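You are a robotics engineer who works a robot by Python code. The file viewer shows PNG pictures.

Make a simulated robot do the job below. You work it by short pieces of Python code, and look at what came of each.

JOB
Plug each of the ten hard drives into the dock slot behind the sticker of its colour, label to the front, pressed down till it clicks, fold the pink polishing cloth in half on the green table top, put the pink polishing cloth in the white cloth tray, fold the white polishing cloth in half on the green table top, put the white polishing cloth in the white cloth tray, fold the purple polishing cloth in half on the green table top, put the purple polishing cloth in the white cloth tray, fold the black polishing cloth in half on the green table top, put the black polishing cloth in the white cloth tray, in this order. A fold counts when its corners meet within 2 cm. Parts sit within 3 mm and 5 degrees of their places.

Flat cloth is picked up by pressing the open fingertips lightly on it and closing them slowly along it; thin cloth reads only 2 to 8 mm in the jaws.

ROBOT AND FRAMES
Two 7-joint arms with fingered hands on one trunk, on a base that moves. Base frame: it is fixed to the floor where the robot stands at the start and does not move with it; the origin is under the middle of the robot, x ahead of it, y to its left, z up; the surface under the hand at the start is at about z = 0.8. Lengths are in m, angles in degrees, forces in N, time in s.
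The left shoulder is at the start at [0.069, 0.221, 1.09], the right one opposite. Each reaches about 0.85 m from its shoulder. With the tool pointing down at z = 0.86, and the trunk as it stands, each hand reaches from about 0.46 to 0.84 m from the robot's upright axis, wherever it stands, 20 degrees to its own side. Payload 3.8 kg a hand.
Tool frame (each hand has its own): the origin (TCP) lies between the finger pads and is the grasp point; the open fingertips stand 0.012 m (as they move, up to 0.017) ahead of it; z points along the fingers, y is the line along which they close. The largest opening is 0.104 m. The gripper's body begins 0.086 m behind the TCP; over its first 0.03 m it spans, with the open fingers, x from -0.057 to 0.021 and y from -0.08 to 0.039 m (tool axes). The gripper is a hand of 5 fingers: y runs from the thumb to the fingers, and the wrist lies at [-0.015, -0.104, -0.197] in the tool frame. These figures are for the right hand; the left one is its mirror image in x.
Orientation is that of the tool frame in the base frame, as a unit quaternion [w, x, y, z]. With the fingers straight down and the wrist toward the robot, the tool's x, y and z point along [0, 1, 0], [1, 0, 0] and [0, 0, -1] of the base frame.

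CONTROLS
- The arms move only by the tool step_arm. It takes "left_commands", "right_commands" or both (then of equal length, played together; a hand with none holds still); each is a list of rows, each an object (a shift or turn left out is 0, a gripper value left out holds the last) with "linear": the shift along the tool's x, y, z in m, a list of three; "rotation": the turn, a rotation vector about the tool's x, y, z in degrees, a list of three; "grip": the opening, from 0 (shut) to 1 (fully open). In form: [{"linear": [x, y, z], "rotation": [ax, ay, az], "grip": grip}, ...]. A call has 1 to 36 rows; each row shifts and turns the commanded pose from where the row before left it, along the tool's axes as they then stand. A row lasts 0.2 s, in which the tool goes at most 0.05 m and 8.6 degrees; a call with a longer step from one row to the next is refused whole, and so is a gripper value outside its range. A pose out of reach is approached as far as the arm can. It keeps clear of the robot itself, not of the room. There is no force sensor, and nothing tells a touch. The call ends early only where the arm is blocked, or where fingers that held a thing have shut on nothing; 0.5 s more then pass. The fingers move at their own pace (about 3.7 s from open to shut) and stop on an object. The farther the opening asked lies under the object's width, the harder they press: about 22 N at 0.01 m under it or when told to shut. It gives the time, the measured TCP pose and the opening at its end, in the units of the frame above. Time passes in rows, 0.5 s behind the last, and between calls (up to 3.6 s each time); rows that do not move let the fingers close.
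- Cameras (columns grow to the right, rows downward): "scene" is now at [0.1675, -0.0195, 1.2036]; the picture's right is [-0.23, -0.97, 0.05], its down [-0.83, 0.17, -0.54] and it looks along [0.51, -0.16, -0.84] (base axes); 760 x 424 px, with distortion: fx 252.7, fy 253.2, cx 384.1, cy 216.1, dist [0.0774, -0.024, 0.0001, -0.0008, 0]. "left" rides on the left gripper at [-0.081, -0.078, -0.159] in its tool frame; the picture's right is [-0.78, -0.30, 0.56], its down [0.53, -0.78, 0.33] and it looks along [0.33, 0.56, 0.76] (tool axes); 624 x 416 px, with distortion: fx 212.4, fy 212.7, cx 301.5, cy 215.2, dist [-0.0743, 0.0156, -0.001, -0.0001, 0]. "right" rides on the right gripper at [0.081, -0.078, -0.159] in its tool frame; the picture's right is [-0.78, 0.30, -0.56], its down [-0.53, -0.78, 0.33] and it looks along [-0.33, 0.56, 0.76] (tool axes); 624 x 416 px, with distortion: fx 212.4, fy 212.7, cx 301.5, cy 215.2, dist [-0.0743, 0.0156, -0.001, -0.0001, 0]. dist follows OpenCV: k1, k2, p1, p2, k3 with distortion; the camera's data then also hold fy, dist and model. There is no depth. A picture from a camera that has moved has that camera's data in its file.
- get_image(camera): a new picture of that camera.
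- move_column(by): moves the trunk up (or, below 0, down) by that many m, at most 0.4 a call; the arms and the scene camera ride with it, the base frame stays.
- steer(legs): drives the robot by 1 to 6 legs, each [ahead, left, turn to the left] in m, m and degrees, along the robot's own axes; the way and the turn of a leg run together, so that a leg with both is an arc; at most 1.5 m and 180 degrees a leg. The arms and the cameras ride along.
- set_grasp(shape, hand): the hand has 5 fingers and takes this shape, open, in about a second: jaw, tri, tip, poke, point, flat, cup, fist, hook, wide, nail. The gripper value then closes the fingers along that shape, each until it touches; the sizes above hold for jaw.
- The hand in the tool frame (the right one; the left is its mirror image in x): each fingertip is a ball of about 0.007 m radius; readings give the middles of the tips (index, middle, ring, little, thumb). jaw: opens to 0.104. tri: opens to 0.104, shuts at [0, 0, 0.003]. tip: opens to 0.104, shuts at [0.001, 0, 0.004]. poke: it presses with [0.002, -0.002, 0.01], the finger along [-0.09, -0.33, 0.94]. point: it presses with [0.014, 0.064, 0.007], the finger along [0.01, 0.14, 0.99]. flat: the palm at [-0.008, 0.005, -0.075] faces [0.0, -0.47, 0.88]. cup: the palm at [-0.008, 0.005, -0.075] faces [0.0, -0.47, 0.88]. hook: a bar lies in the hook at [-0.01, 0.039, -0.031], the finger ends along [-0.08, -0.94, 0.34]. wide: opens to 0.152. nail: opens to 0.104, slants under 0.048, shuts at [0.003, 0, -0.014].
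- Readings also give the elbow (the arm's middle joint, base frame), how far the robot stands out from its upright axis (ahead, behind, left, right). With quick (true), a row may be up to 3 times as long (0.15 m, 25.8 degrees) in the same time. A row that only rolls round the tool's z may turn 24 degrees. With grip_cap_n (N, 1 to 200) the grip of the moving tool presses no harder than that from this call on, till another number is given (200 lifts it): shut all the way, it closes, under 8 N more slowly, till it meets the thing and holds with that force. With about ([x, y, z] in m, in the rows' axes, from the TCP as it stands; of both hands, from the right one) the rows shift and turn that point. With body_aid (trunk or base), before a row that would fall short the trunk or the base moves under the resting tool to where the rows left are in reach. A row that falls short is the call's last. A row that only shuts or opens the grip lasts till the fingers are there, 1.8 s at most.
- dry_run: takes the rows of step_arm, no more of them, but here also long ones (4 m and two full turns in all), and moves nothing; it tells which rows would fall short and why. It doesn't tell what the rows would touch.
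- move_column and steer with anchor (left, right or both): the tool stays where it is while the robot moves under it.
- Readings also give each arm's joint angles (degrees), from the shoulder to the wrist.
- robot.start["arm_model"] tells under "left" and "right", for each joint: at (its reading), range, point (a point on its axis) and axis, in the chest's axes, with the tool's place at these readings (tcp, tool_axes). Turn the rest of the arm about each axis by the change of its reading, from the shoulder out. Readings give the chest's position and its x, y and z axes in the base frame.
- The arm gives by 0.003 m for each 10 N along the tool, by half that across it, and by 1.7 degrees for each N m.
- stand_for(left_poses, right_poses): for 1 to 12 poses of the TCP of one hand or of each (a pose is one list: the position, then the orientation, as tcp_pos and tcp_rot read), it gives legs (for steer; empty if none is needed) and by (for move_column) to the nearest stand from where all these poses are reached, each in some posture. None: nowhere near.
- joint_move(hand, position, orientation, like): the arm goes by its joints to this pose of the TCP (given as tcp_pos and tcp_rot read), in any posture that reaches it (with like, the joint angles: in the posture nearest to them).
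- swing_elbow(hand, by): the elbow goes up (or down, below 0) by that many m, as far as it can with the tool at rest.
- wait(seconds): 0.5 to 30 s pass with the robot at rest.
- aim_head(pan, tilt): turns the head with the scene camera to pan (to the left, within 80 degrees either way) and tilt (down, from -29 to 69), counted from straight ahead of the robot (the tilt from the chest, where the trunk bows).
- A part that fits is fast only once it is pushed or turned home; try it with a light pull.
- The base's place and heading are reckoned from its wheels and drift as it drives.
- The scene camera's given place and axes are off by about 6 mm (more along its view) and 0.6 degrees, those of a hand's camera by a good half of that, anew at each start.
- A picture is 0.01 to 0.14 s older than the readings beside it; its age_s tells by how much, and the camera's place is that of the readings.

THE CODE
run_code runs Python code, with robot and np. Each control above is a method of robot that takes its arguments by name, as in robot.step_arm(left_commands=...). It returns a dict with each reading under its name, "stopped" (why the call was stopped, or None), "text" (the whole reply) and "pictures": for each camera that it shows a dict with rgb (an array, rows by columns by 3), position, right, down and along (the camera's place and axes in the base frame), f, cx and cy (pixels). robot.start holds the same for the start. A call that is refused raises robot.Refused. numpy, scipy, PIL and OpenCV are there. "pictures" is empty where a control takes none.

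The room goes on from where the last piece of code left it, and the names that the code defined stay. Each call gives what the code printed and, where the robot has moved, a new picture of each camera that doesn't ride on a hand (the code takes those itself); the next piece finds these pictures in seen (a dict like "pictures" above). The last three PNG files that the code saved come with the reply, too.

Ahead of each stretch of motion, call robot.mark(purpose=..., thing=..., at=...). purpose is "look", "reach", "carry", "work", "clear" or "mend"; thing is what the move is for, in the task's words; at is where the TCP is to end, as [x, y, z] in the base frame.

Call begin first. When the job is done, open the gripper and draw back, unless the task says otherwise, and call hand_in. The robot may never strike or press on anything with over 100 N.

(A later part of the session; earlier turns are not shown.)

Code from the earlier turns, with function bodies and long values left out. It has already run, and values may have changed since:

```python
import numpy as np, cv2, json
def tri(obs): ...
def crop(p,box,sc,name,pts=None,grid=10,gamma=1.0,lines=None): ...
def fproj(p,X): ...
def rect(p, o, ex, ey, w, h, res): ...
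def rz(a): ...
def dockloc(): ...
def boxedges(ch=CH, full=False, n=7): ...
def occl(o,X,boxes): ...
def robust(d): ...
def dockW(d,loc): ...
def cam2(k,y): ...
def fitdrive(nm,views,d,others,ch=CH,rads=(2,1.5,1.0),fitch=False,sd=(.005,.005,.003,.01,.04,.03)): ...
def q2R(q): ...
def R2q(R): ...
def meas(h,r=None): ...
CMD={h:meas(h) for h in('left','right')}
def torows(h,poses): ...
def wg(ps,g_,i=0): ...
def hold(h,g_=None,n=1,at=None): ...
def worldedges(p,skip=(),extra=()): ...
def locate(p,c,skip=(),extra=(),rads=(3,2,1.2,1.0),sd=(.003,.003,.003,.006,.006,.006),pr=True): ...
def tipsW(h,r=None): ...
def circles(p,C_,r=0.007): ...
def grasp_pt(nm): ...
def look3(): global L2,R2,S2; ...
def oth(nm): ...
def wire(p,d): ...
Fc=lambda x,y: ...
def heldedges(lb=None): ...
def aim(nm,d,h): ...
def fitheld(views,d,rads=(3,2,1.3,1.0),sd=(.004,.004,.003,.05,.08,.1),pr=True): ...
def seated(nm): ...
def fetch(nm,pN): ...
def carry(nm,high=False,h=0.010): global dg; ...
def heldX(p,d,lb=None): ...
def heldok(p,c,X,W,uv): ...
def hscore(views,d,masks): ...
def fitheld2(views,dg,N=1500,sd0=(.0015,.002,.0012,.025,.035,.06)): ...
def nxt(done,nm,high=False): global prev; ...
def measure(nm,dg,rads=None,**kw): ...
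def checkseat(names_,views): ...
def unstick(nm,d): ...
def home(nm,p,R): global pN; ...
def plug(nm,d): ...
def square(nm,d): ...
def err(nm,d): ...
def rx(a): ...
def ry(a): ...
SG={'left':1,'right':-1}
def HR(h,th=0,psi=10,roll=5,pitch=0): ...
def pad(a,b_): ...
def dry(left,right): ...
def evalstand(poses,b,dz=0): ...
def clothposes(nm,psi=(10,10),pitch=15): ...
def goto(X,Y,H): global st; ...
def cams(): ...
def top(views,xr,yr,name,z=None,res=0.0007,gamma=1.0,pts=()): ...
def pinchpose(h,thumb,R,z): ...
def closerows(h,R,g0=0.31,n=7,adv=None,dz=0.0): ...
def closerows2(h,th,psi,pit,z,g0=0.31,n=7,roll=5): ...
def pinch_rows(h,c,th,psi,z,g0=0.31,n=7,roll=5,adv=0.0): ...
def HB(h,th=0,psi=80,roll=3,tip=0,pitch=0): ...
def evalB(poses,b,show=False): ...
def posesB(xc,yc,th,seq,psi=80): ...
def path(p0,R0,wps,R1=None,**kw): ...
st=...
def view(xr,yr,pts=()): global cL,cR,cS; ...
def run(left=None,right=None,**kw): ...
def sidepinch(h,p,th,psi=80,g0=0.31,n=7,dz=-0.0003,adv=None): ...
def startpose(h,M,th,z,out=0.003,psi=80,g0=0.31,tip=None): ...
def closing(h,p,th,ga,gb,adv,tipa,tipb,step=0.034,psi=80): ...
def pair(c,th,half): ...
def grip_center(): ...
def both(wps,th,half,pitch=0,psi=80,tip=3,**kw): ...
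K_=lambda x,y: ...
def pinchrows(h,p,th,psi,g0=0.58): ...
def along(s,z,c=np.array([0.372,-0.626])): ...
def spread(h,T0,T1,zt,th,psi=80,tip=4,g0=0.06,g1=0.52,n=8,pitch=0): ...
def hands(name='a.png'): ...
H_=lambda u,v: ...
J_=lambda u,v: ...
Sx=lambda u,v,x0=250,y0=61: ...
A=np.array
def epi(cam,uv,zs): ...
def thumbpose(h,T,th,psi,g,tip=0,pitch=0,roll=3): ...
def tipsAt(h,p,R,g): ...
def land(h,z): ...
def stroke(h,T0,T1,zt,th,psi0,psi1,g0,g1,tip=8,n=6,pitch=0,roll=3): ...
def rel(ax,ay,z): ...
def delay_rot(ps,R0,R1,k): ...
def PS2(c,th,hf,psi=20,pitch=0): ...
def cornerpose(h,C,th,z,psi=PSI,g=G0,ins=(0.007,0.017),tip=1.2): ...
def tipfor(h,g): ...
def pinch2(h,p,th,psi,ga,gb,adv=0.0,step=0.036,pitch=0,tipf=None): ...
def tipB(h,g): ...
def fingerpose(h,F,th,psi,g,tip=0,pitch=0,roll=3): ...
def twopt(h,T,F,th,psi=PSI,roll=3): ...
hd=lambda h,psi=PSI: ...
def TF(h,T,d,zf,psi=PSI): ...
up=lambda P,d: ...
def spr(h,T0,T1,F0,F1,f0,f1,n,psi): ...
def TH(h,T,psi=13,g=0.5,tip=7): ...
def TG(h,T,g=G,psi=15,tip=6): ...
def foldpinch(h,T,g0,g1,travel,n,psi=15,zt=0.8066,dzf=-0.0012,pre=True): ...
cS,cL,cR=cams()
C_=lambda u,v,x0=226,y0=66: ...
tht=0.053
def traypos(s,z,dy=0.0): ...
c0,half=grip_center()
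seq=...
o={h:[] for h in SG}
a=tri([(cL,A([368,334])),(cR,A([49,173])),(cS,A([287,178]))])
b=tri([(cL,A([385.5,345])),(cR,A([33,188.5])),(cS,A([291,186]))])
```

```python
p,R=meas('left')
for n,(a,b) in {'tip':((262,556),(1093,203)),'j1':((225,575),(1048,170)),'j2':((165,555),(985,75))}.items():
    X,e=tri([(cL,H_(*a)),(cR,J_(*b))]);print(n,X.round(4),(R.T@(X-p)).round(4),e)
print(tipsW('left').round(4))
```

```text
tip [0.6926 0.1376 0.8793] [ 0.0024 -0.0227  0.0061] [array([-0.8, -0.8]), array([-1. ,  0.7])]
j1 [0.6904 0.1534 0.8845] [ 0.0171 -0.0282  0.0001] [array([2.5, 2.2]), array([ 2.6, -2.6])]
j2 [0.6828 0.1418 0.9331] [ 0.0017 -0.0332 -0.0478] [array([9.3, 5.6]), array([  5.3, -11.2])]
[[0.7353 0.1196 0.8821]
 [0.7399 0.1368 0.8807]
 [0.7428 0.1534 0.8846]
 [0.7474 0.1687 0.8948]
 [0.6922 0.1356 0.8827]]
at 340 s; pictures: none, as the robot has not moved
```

```python
th=tht
h='left';G=0.5
k=lambda T:TG(h,T,g=0.5,psi=13,tip=11)
P1=k([0.634,0.131,0.845])
rows=wg(path(*CMD[h],[P1[0]+A([0.01,0,0.012]),P1[0]],P1[1],v=0.10),0.5)
rows+=[k([0.635,0.131,0.830]),k([0.640,0.131,0.820]),k([0.645,0.131,0.8135]),k([0.646,0.131,0.8105])]
robot.mark(purpose='mend',thing='white polishing cloth',at=[float(v) for v in rows[-1][0]])
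print(len(rows),tipsAt(h,*rows[-1]).round(4))
r=run(left=rows)
view((0.56,0.80),(-0.02,0.22)); hands('a.png');print(tipsW('left').round(4))
```

```text
8 [[0.7103 0.1136 0.8227]
 [0.7134 0.1303 0.8218]
 [0.716  0.1472 0.8239]
 [0.7184 0.1627 0.8363]
 [0.646  0.131  0.8105]]
left t 342.6 at [0.6774 0.1258 0.8207] meas-cmd mm [-0.9  0.3  0.8] deg [-0.   0.2 -0. ] open 0.0515 q [93.9, 38.0, -94.7, 88.1, 46.6, -44.4, 57.7]
[[0.7082 0.1133 0.8232]
 [0.7117 0.1304 0.822 ]
 [0.7144 0.1456 0.8253]
 [0.7178 0.1627 0.8369]
 [0.644  0.1313 0.8111]]
at 343 s; pictures: scene, b.png, c.png, a.png
```

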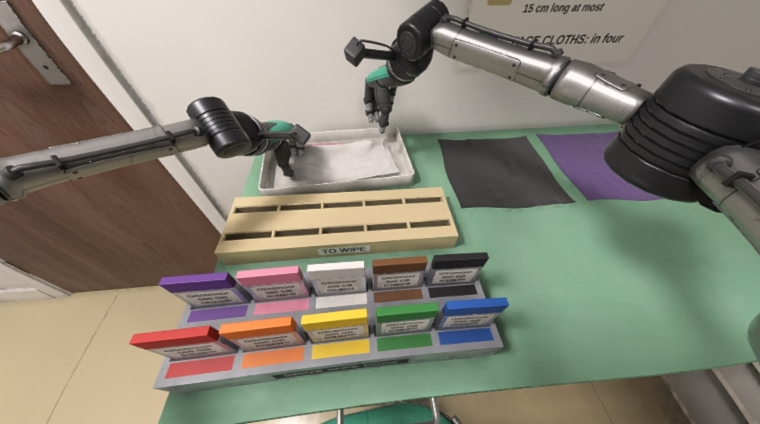

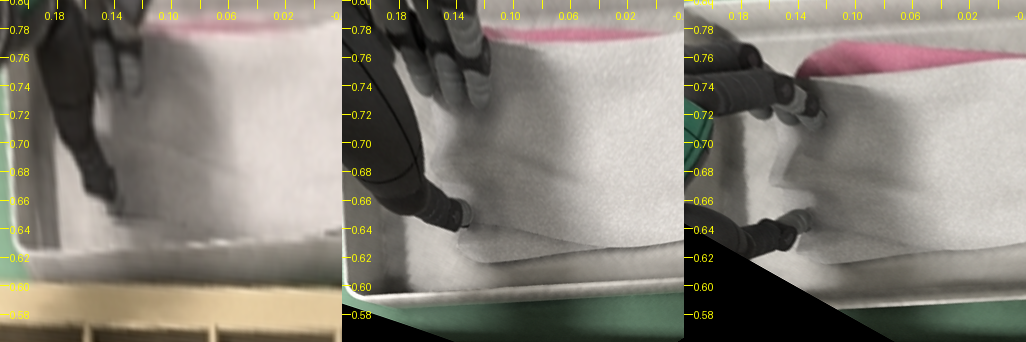

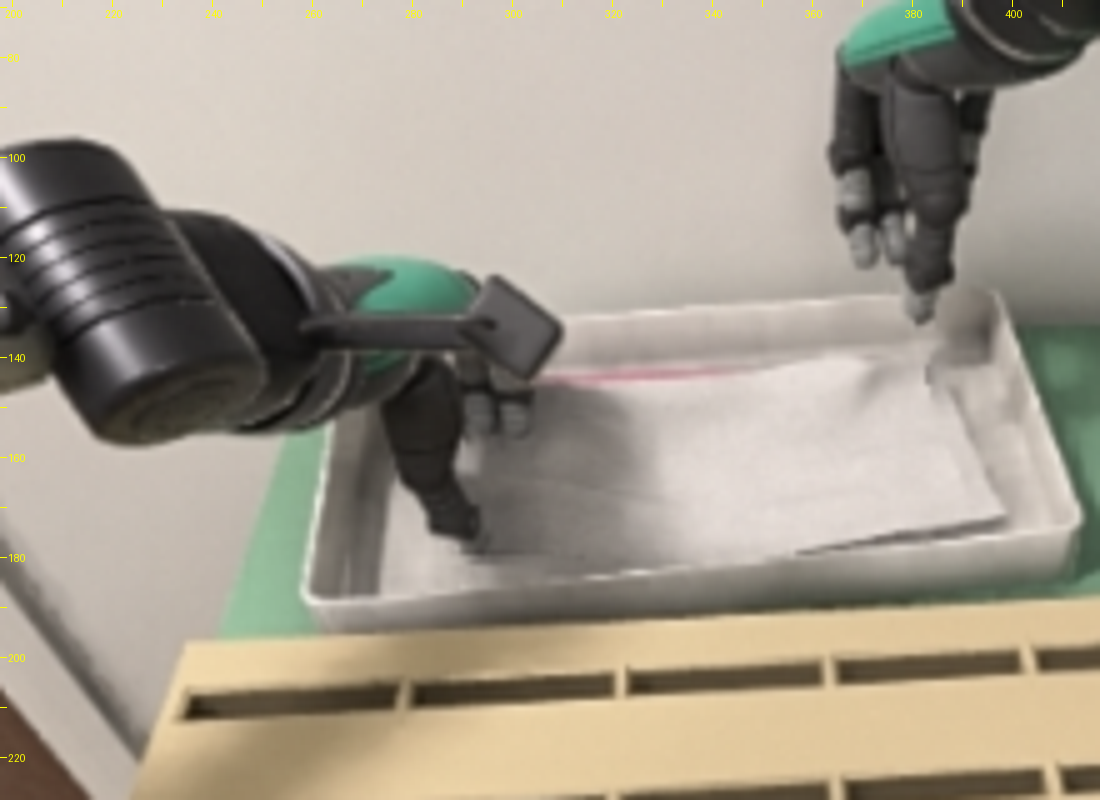

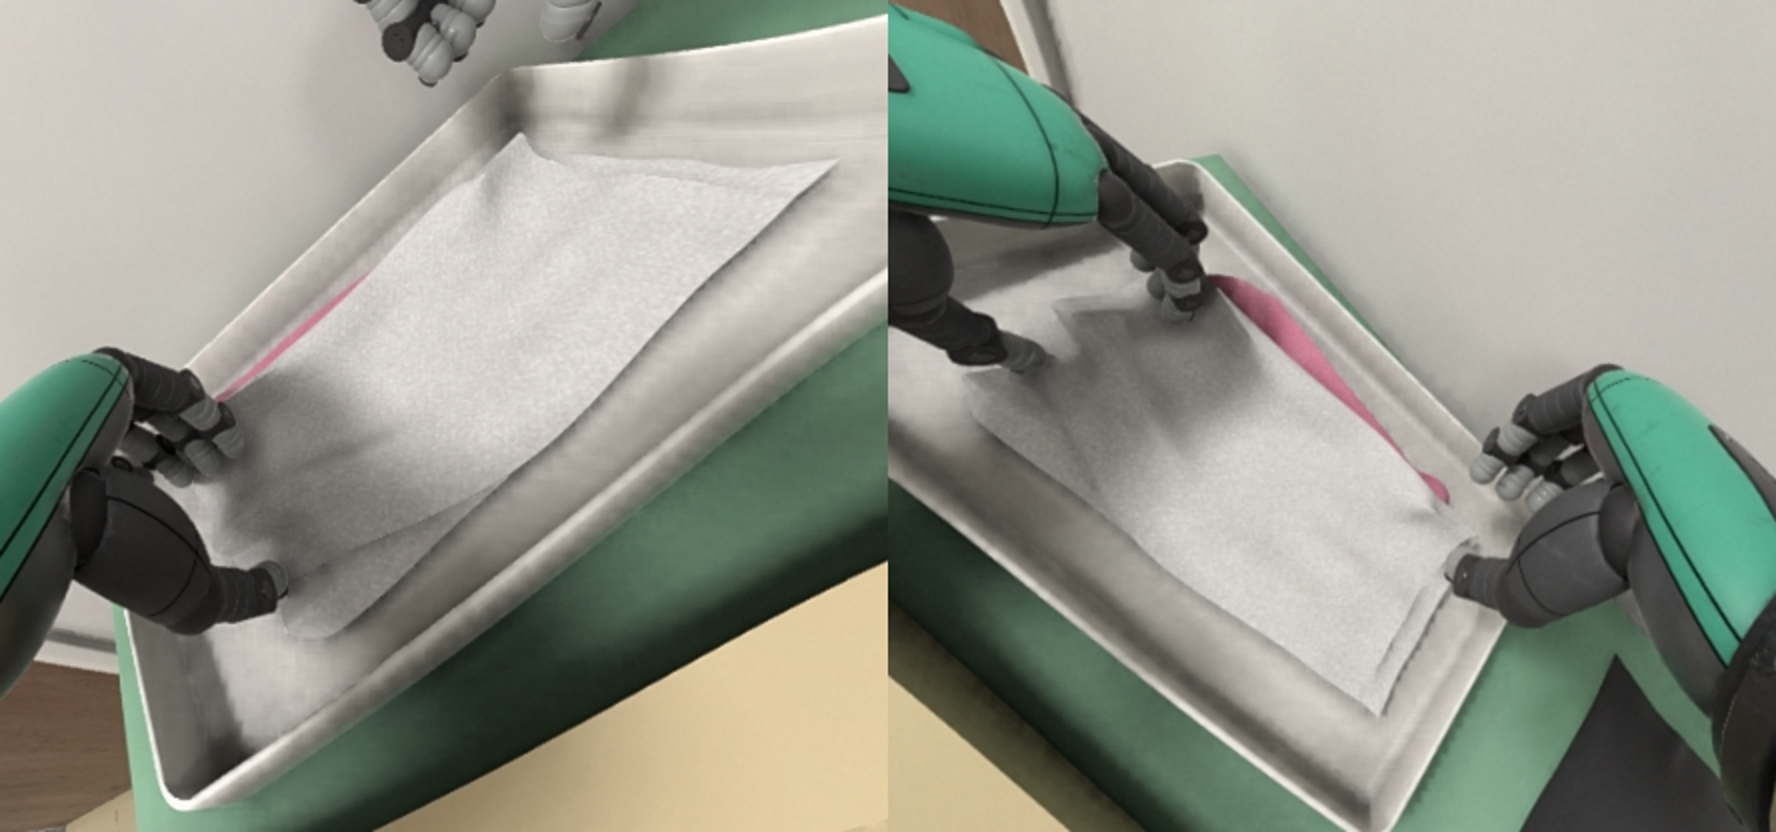

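```python
crop(cL,(270,240,400,330),10,'a.png',gamma=1.2)
crop(cR,(20,135,140,240),9,'b.png',gamma=1.0)
```

```text
at 343 s; pictures: a.png, b.png
```

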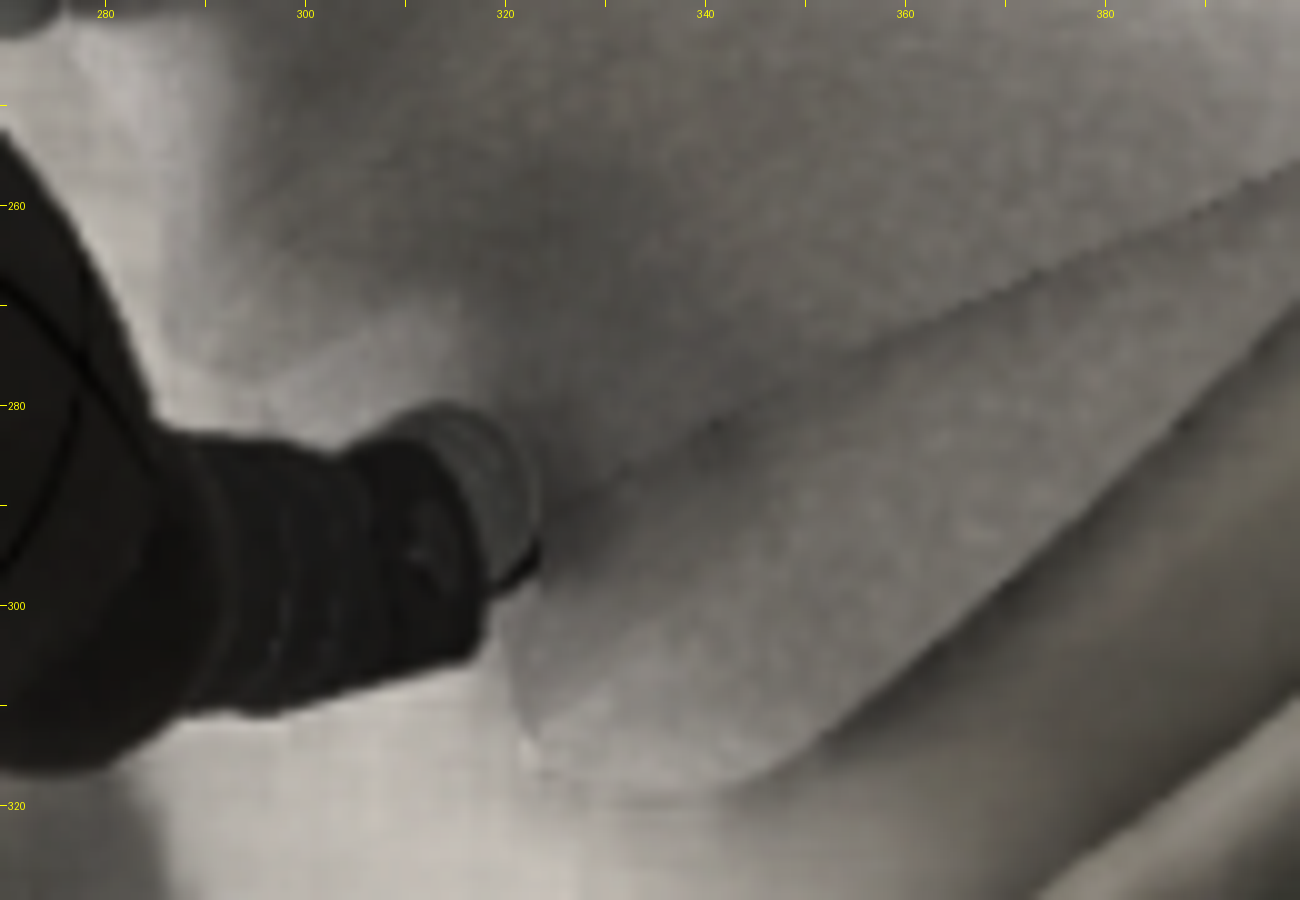

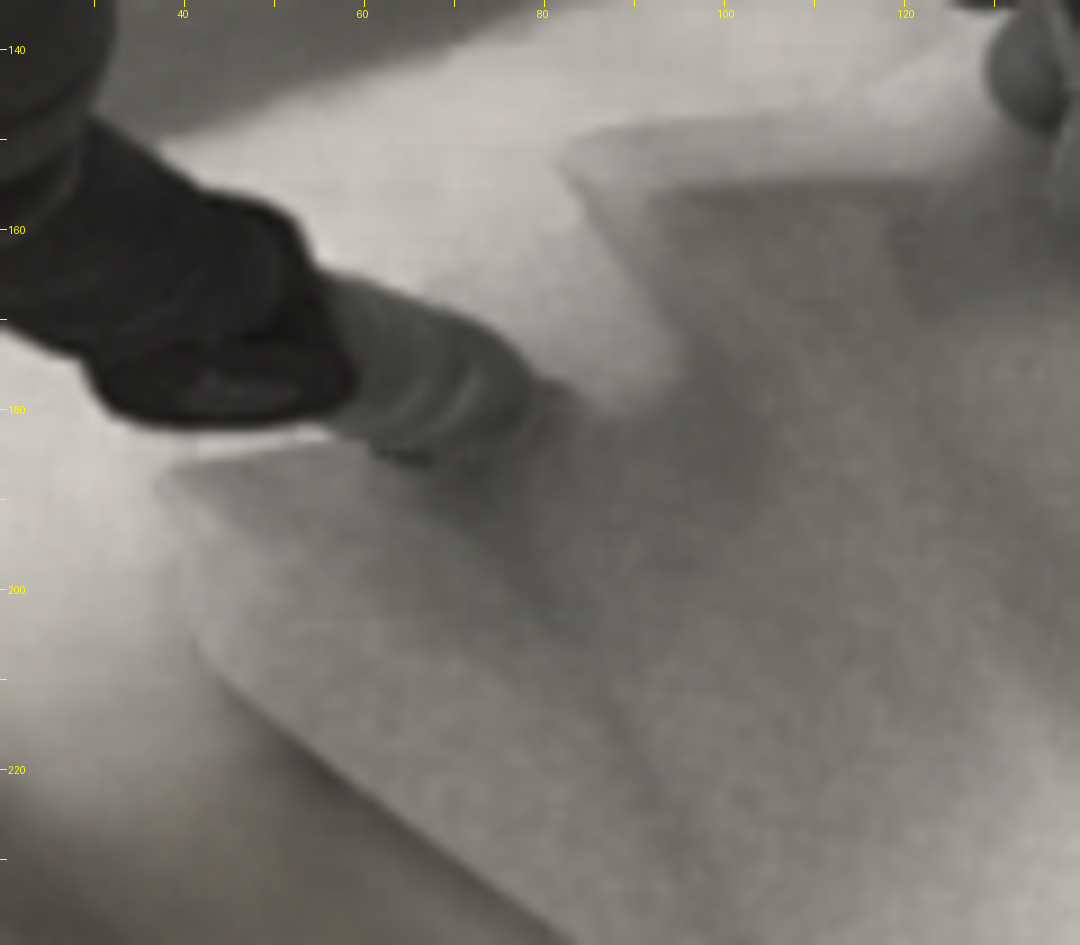

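```python
rows=[k([0.646,0.131,0.8080])]+[k([0.646-0.019*f,0.131-0.004*f,0.8080]) for f in np.linspace(0.2,1,5)]
robot.mark(purpose='mend',thing='white polishing cloth',at=[float(v) for v in rows[-1][0]])
r=run(left=rows)
view((0.56,0.80),(-0.02,0.22)); hands('a.png');print(tipsW('left').round(4))
crop(cL,(270,220,420,330),8,'c.png',gamma=1.2)
```

```text
left t 344.3 at [0.6609 0.1221 0.8197] meas-cmd mm [1.6 0.6 2.3] deg [ 0.  -0.  -0.1] open 0.051 q [94.5, 39.8, -95.7, 92.9, 44.0, -45.9, 61.4]
[[0.6917 0.1095 0.8223]
 [0.6952 0.1266 0.8212]
 [0.6979 0.1419 0.8245]
 [0.7012 0.159  0.8361]
 [0.6308 0.1278 0.8103]]
at 344 s; pictures: scene, b.png, a.png, c.png
```

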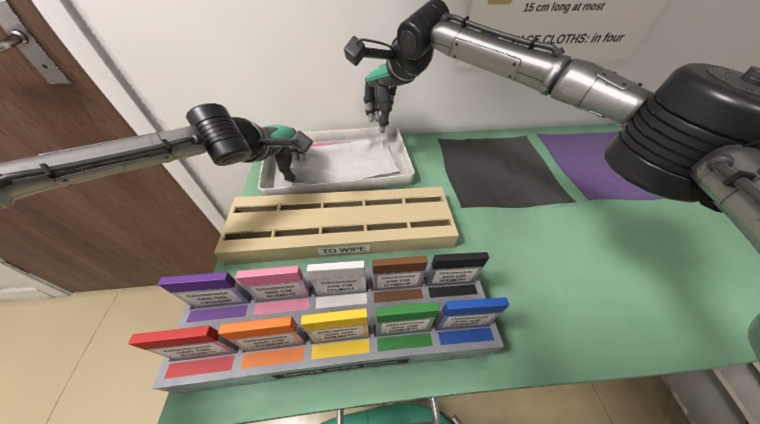

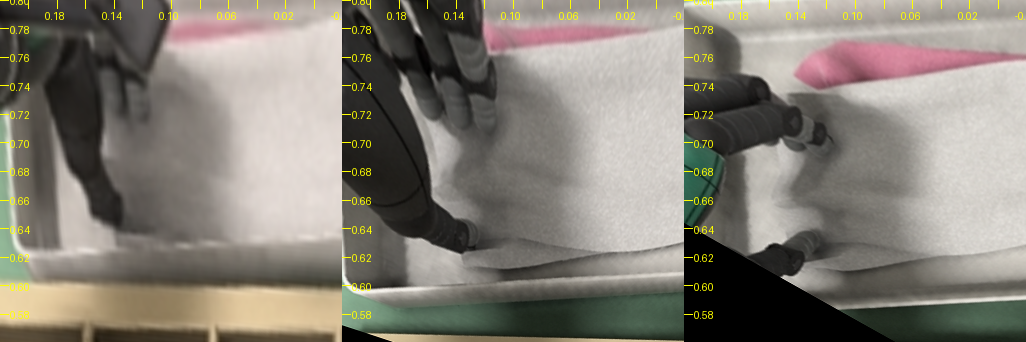

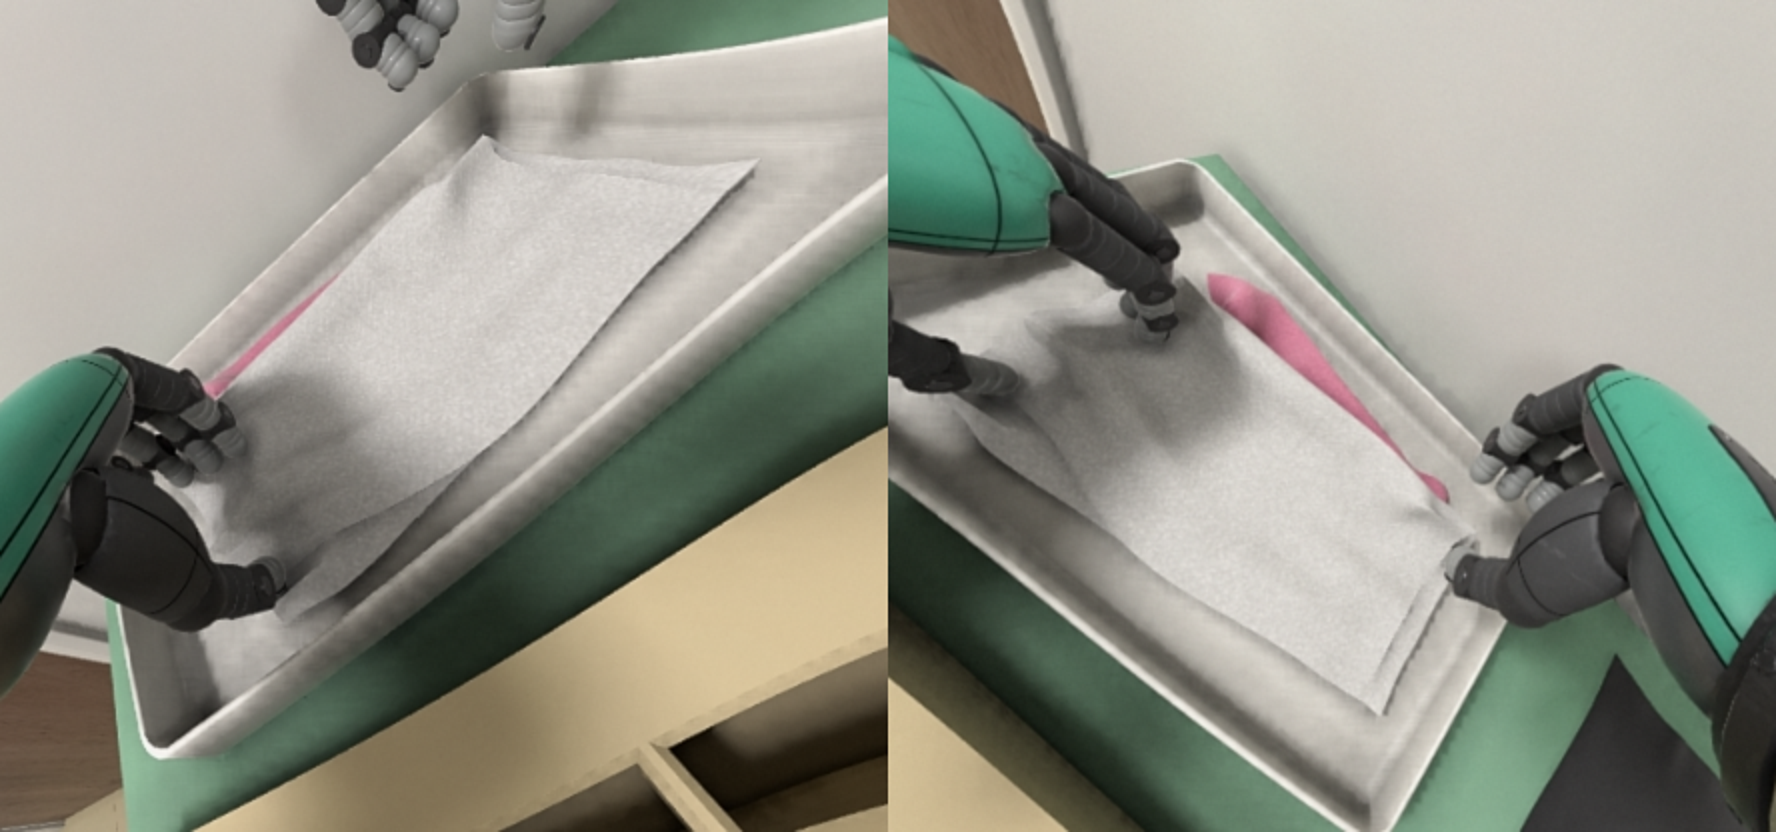

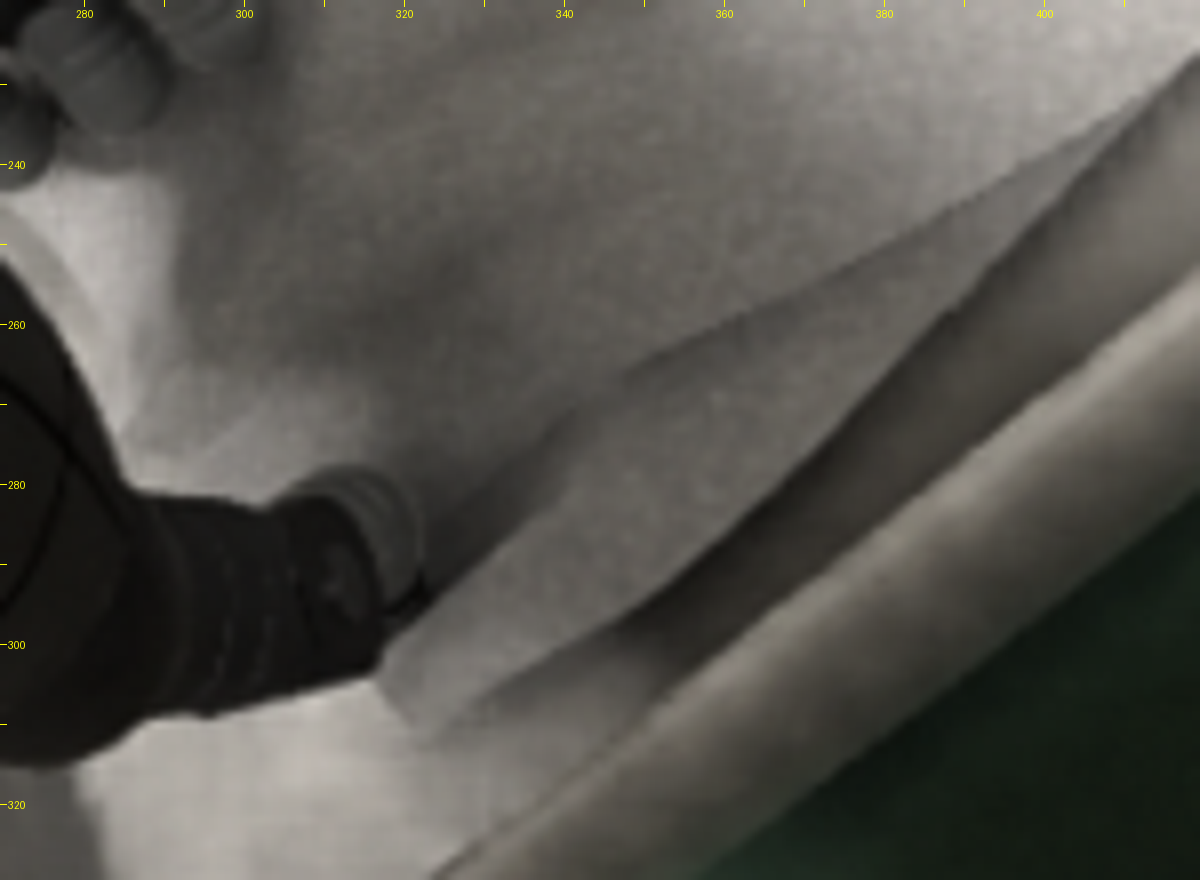

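```python
rows=[k([0.628,0.127,0.8125]),k([0.630,0.127,0.825]),k([0.645,0.130,0.850]),k([0.665,0.134,0.870])]
robot.mark(purpose='clear',thing='white polishing cloth',at=[float(v) for v in rows[-1][0]])
r=run(left=rows)
view((0.56,0.80),(-0.02,0.22)); hands('a.png')
q=fproj(cL,A([[0.63,0.13,0.81]]))[0].astype(int);crop(cL,(q[0]-50,q[1]-60,q[0]+70,q[1]+40),9,'b.png',gamma=1.5)
crop(cR,(10,135,140,240),9,'c.png',gamma=1.5)
```

```text
left t 345.6 at [0.6976 0.1285 0.8795] meas-cmd mm [0.3 0.  0.1] deg [-0.1  0.1 -0.3] open 0.0512 q [100.4, 36.6, -93.7, 84.7, 56.6, -47.0, 50.3]
at 346 s; pictures: scene, a.png, b.png, c.png
```

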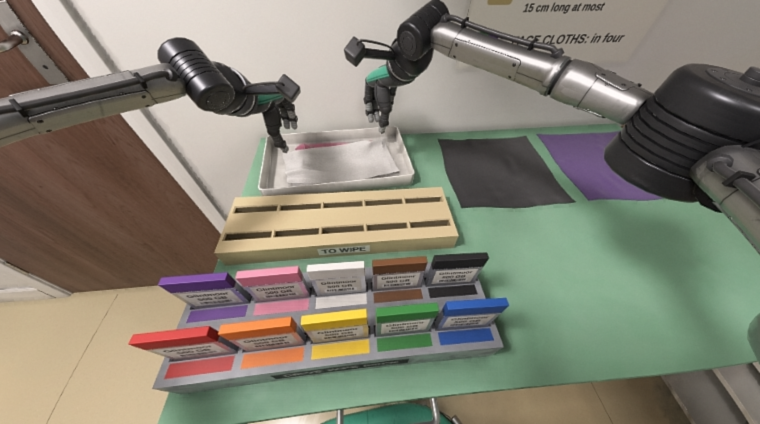

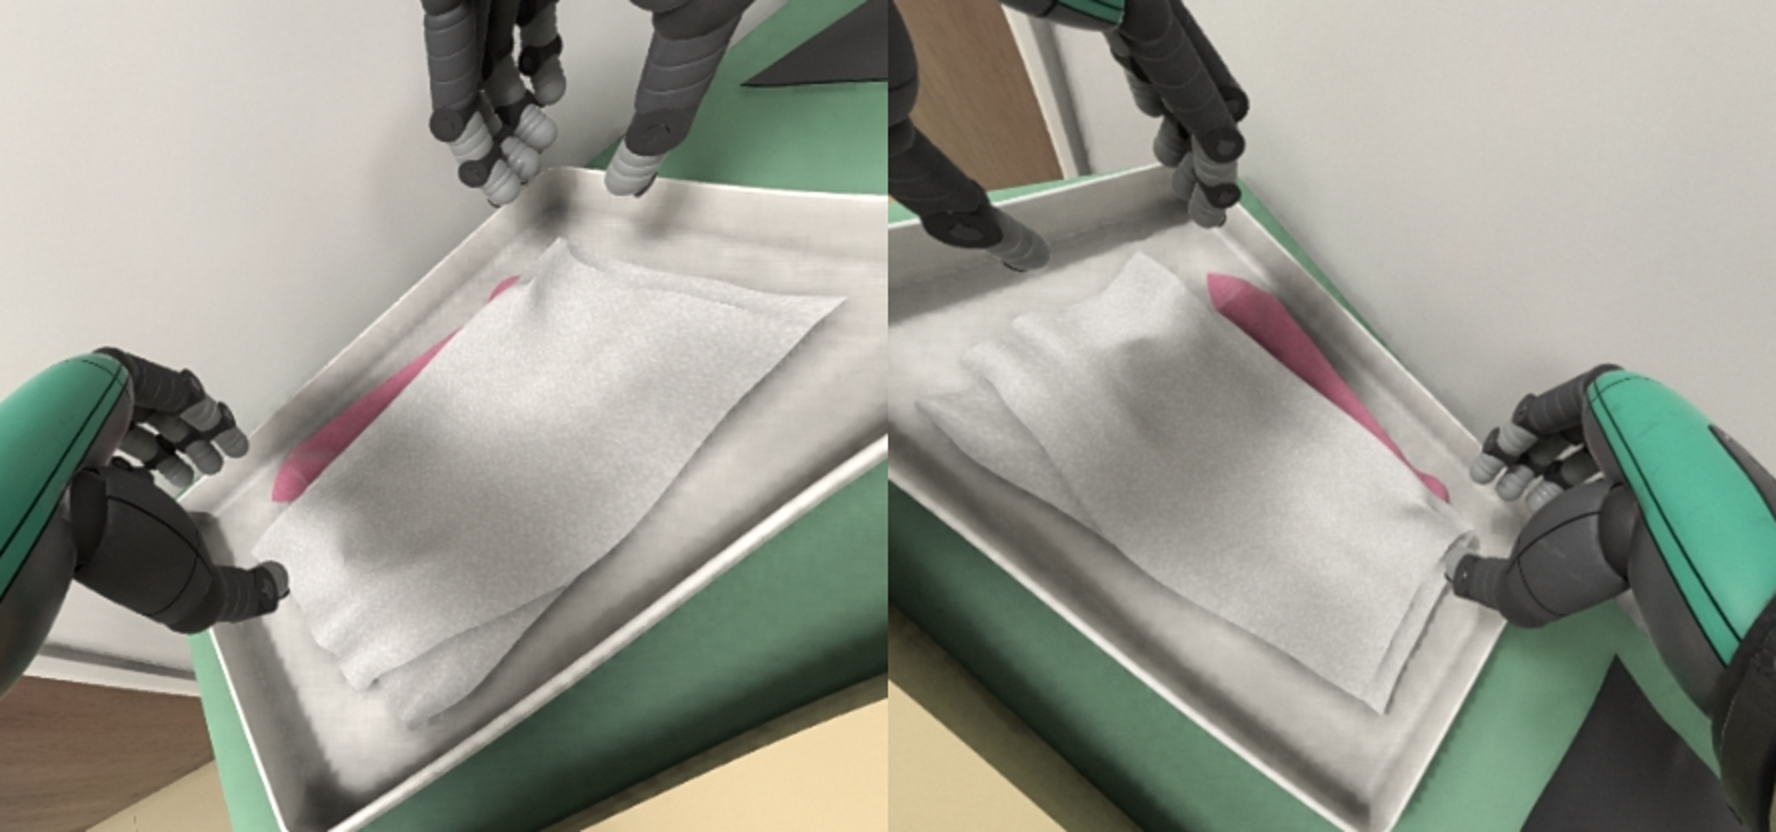

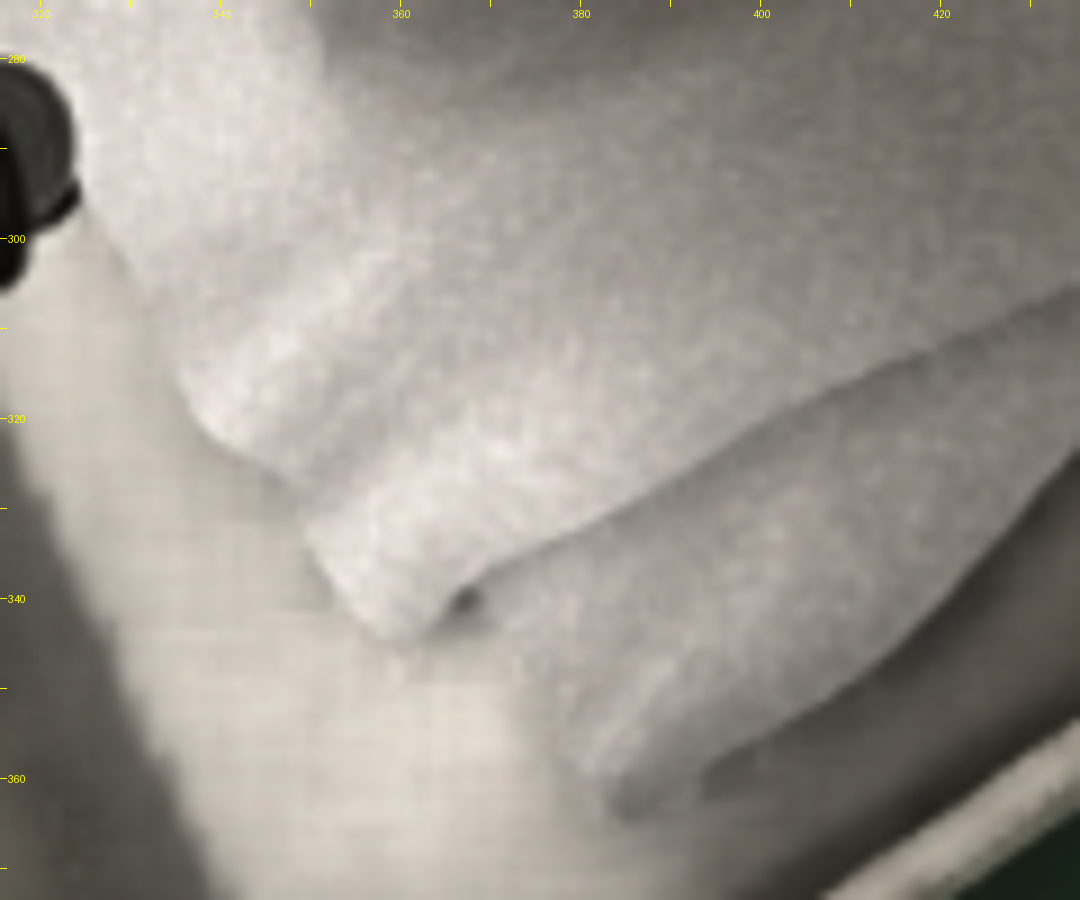

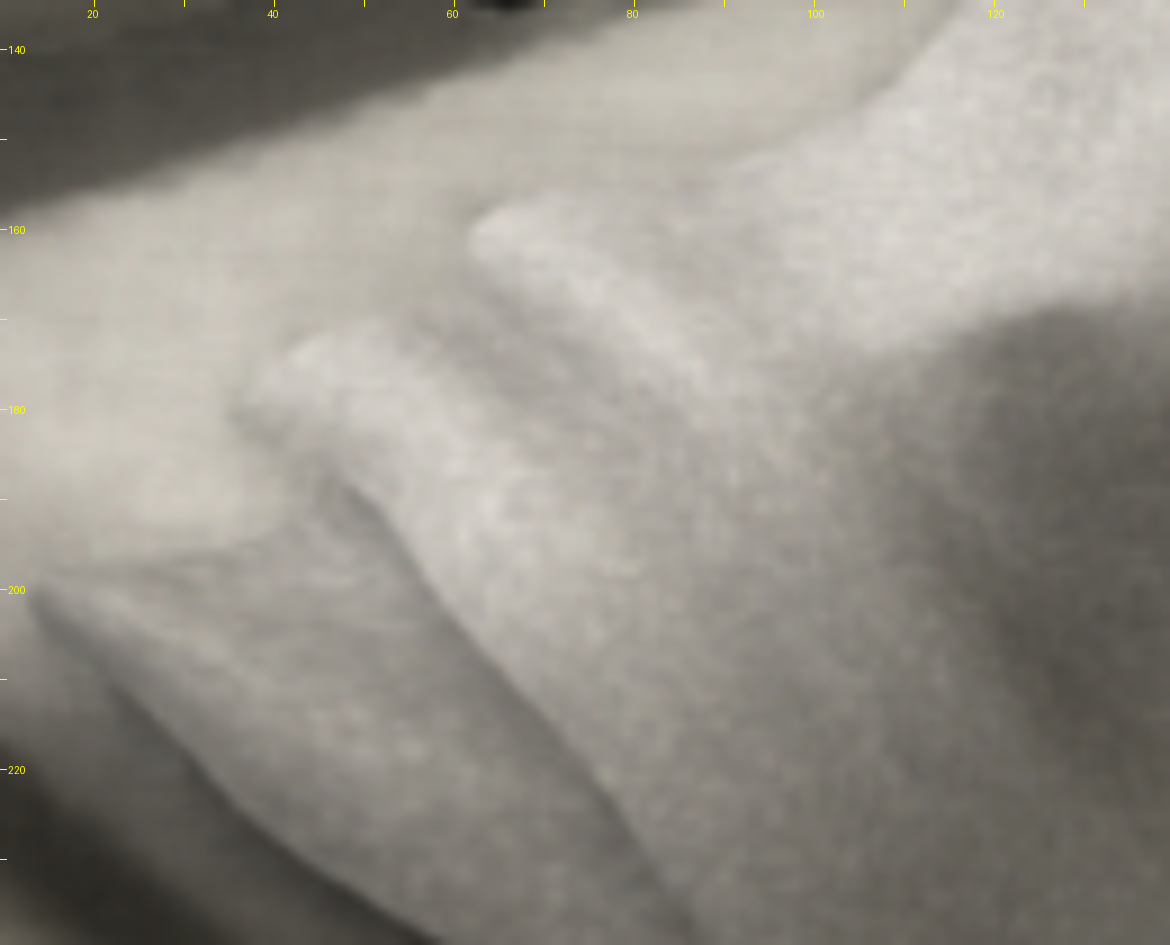

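```python
crop(cS,(275,150,325,192),20,'c.png',gamma=1.5)
a=tri([(cL,A([360,345])),(cR,A([35.5,180.5]))]);b=tri([(cL,A([385,364])),(cR,A([13,201]))])
print(a,b,np.linalg.norm(a[0]-b[0]))
print('ridge2',tri([(cL,A([337,319])),(cR,A([62,160]))]))
print('fold end',tri([(cL,H_(252,555)),(cR,J_(1138,252))]))
top([cL,cR],(0.58,0.76),(0.02,0.20),'a.png',z=0.812,res=0.00025,gamma=1.6)
```

```text
(array([0.62613285, 0.14061504, 0.8095776 ]), [array([-0.2, -0.1]), array([-0.1,  0.2])]) (array([0.60508286, 0.12915348, 0.81061141]), [array([-1.8, -1.2]), array([-1.2,  1.7])]) 0.023990370249291924
ridge2 (array([0.651958  , 0.14508646, 0.81936158]), [array([1.5, 0.7]), array([ 0.4, -1.6])])
fold end (array([0.71984876, 0.16348443, 0.80957307]), [array([-0.2, -0.1]), array([-0. ,  0.2])])
at 346 s; pictures: c.png, a.png
```

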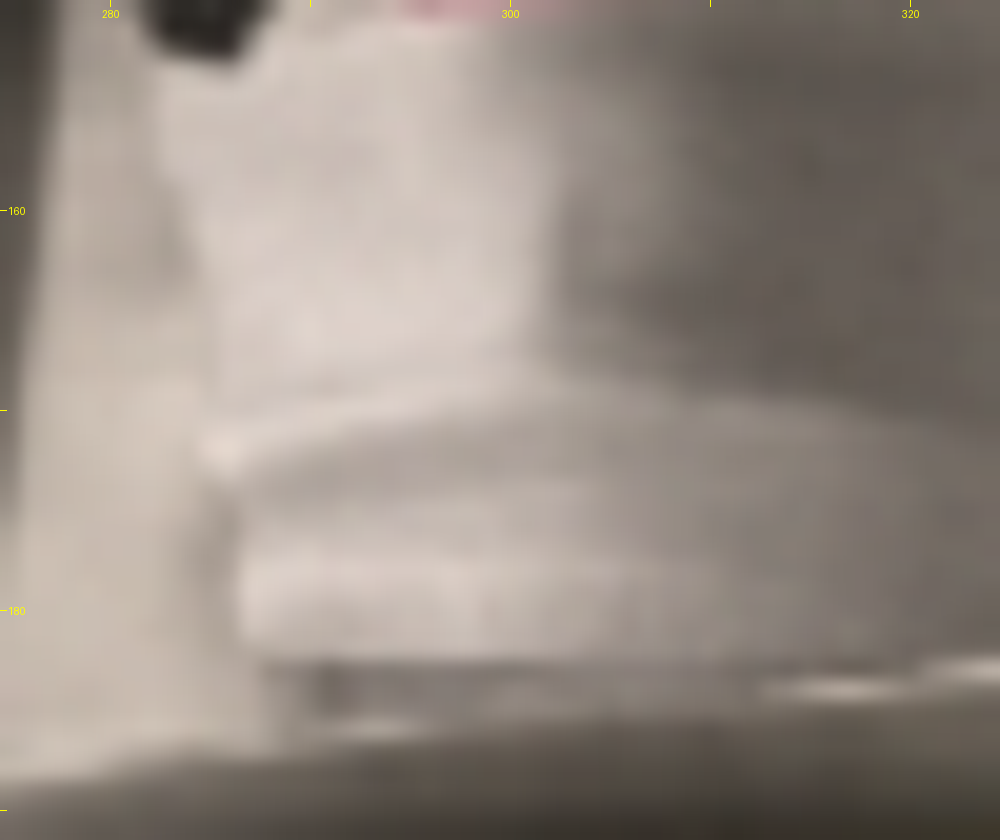

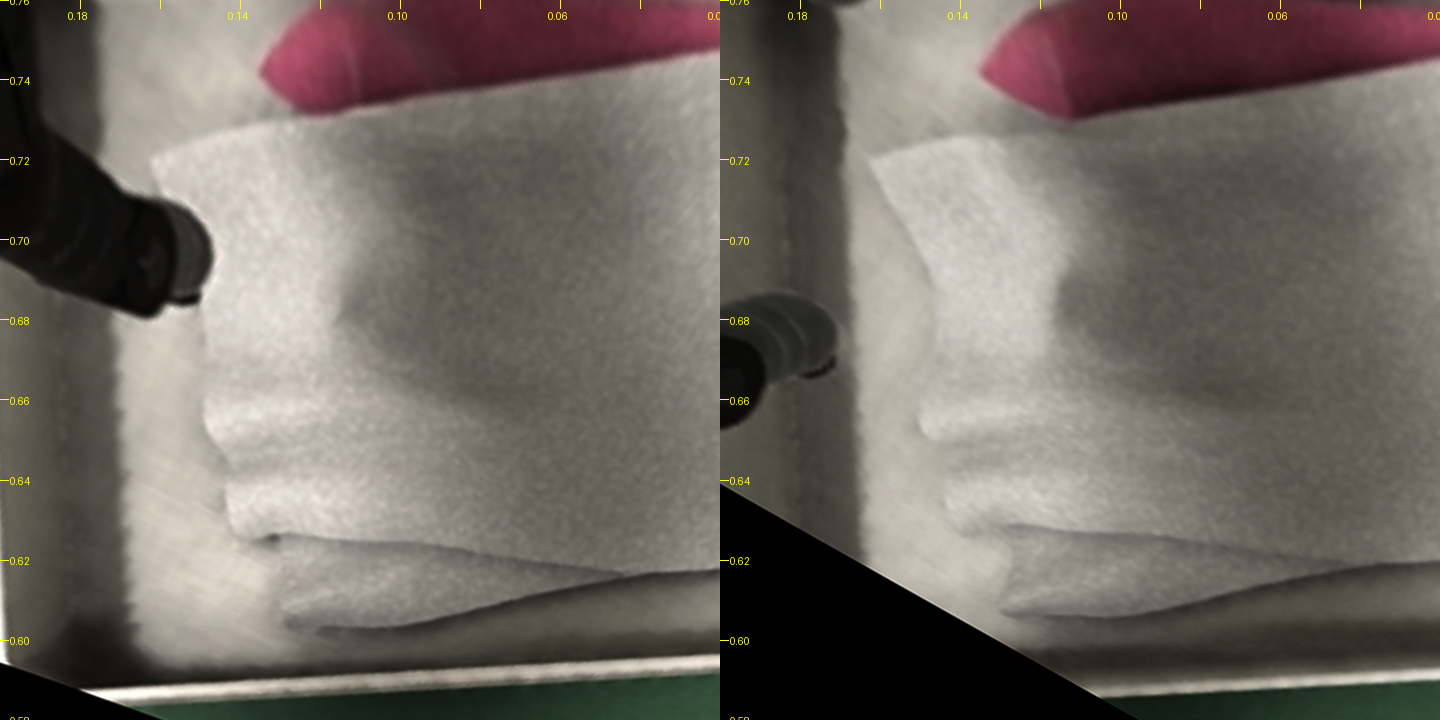

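```python
k=lambda T:TG(h,T,g=0.5,psi=9,tip=10)
rows=[k([0.648,0.138,0.852]),k([0.633,0.139,0.834]),k([0.631,0.139,0.821]),k([0.634,0.139,0.8125]),k([0.636,0.139,0.8085])]
print(tipsAt(h,*rows[-1]).round(4))
robot.mark(purpose='mend',thing='white polishing cloth',at=[float(v) for v in rows[-1][0]])
r=run(left=rows)
view((0.56,0.80),(-0.02,0.22));print(tipsW('left').round(4))
crop(cL,(270,220,420,330),8,'a.png',gamma=1.2);crop(cR,(0,125,140,240),8,'c.png',gamma=1.2)
```

```text
[[0.7016 0.1261 0.8195]
 [0.7035 0.1429 0.8187]
 [0.7049 0.16   0.8207]
 [0.7064 0.1756 0.8331]
 [0.636  0.139  0.8085]]
left t 346.8 at [0.6681 0.1357 0.8201] meas-cmd mm [-0.7 -0.   2.7] deg [-0.1  0.  -0.1] open 0.052 q [94.1, 39.4, -94.9, 90.9, 44.4, -48.1, 62.7]
[[0.6997 0.1253 0.8222]
 [0.7021 0.1426 0.821 ]
 [0.7051 0.1591 0.8249]
 [0.706  0.1754 0.8358]
 [0.6348 0.1393 0.8108]]
at 347 s; pictures: scene, b.png, a.png, c.png
```

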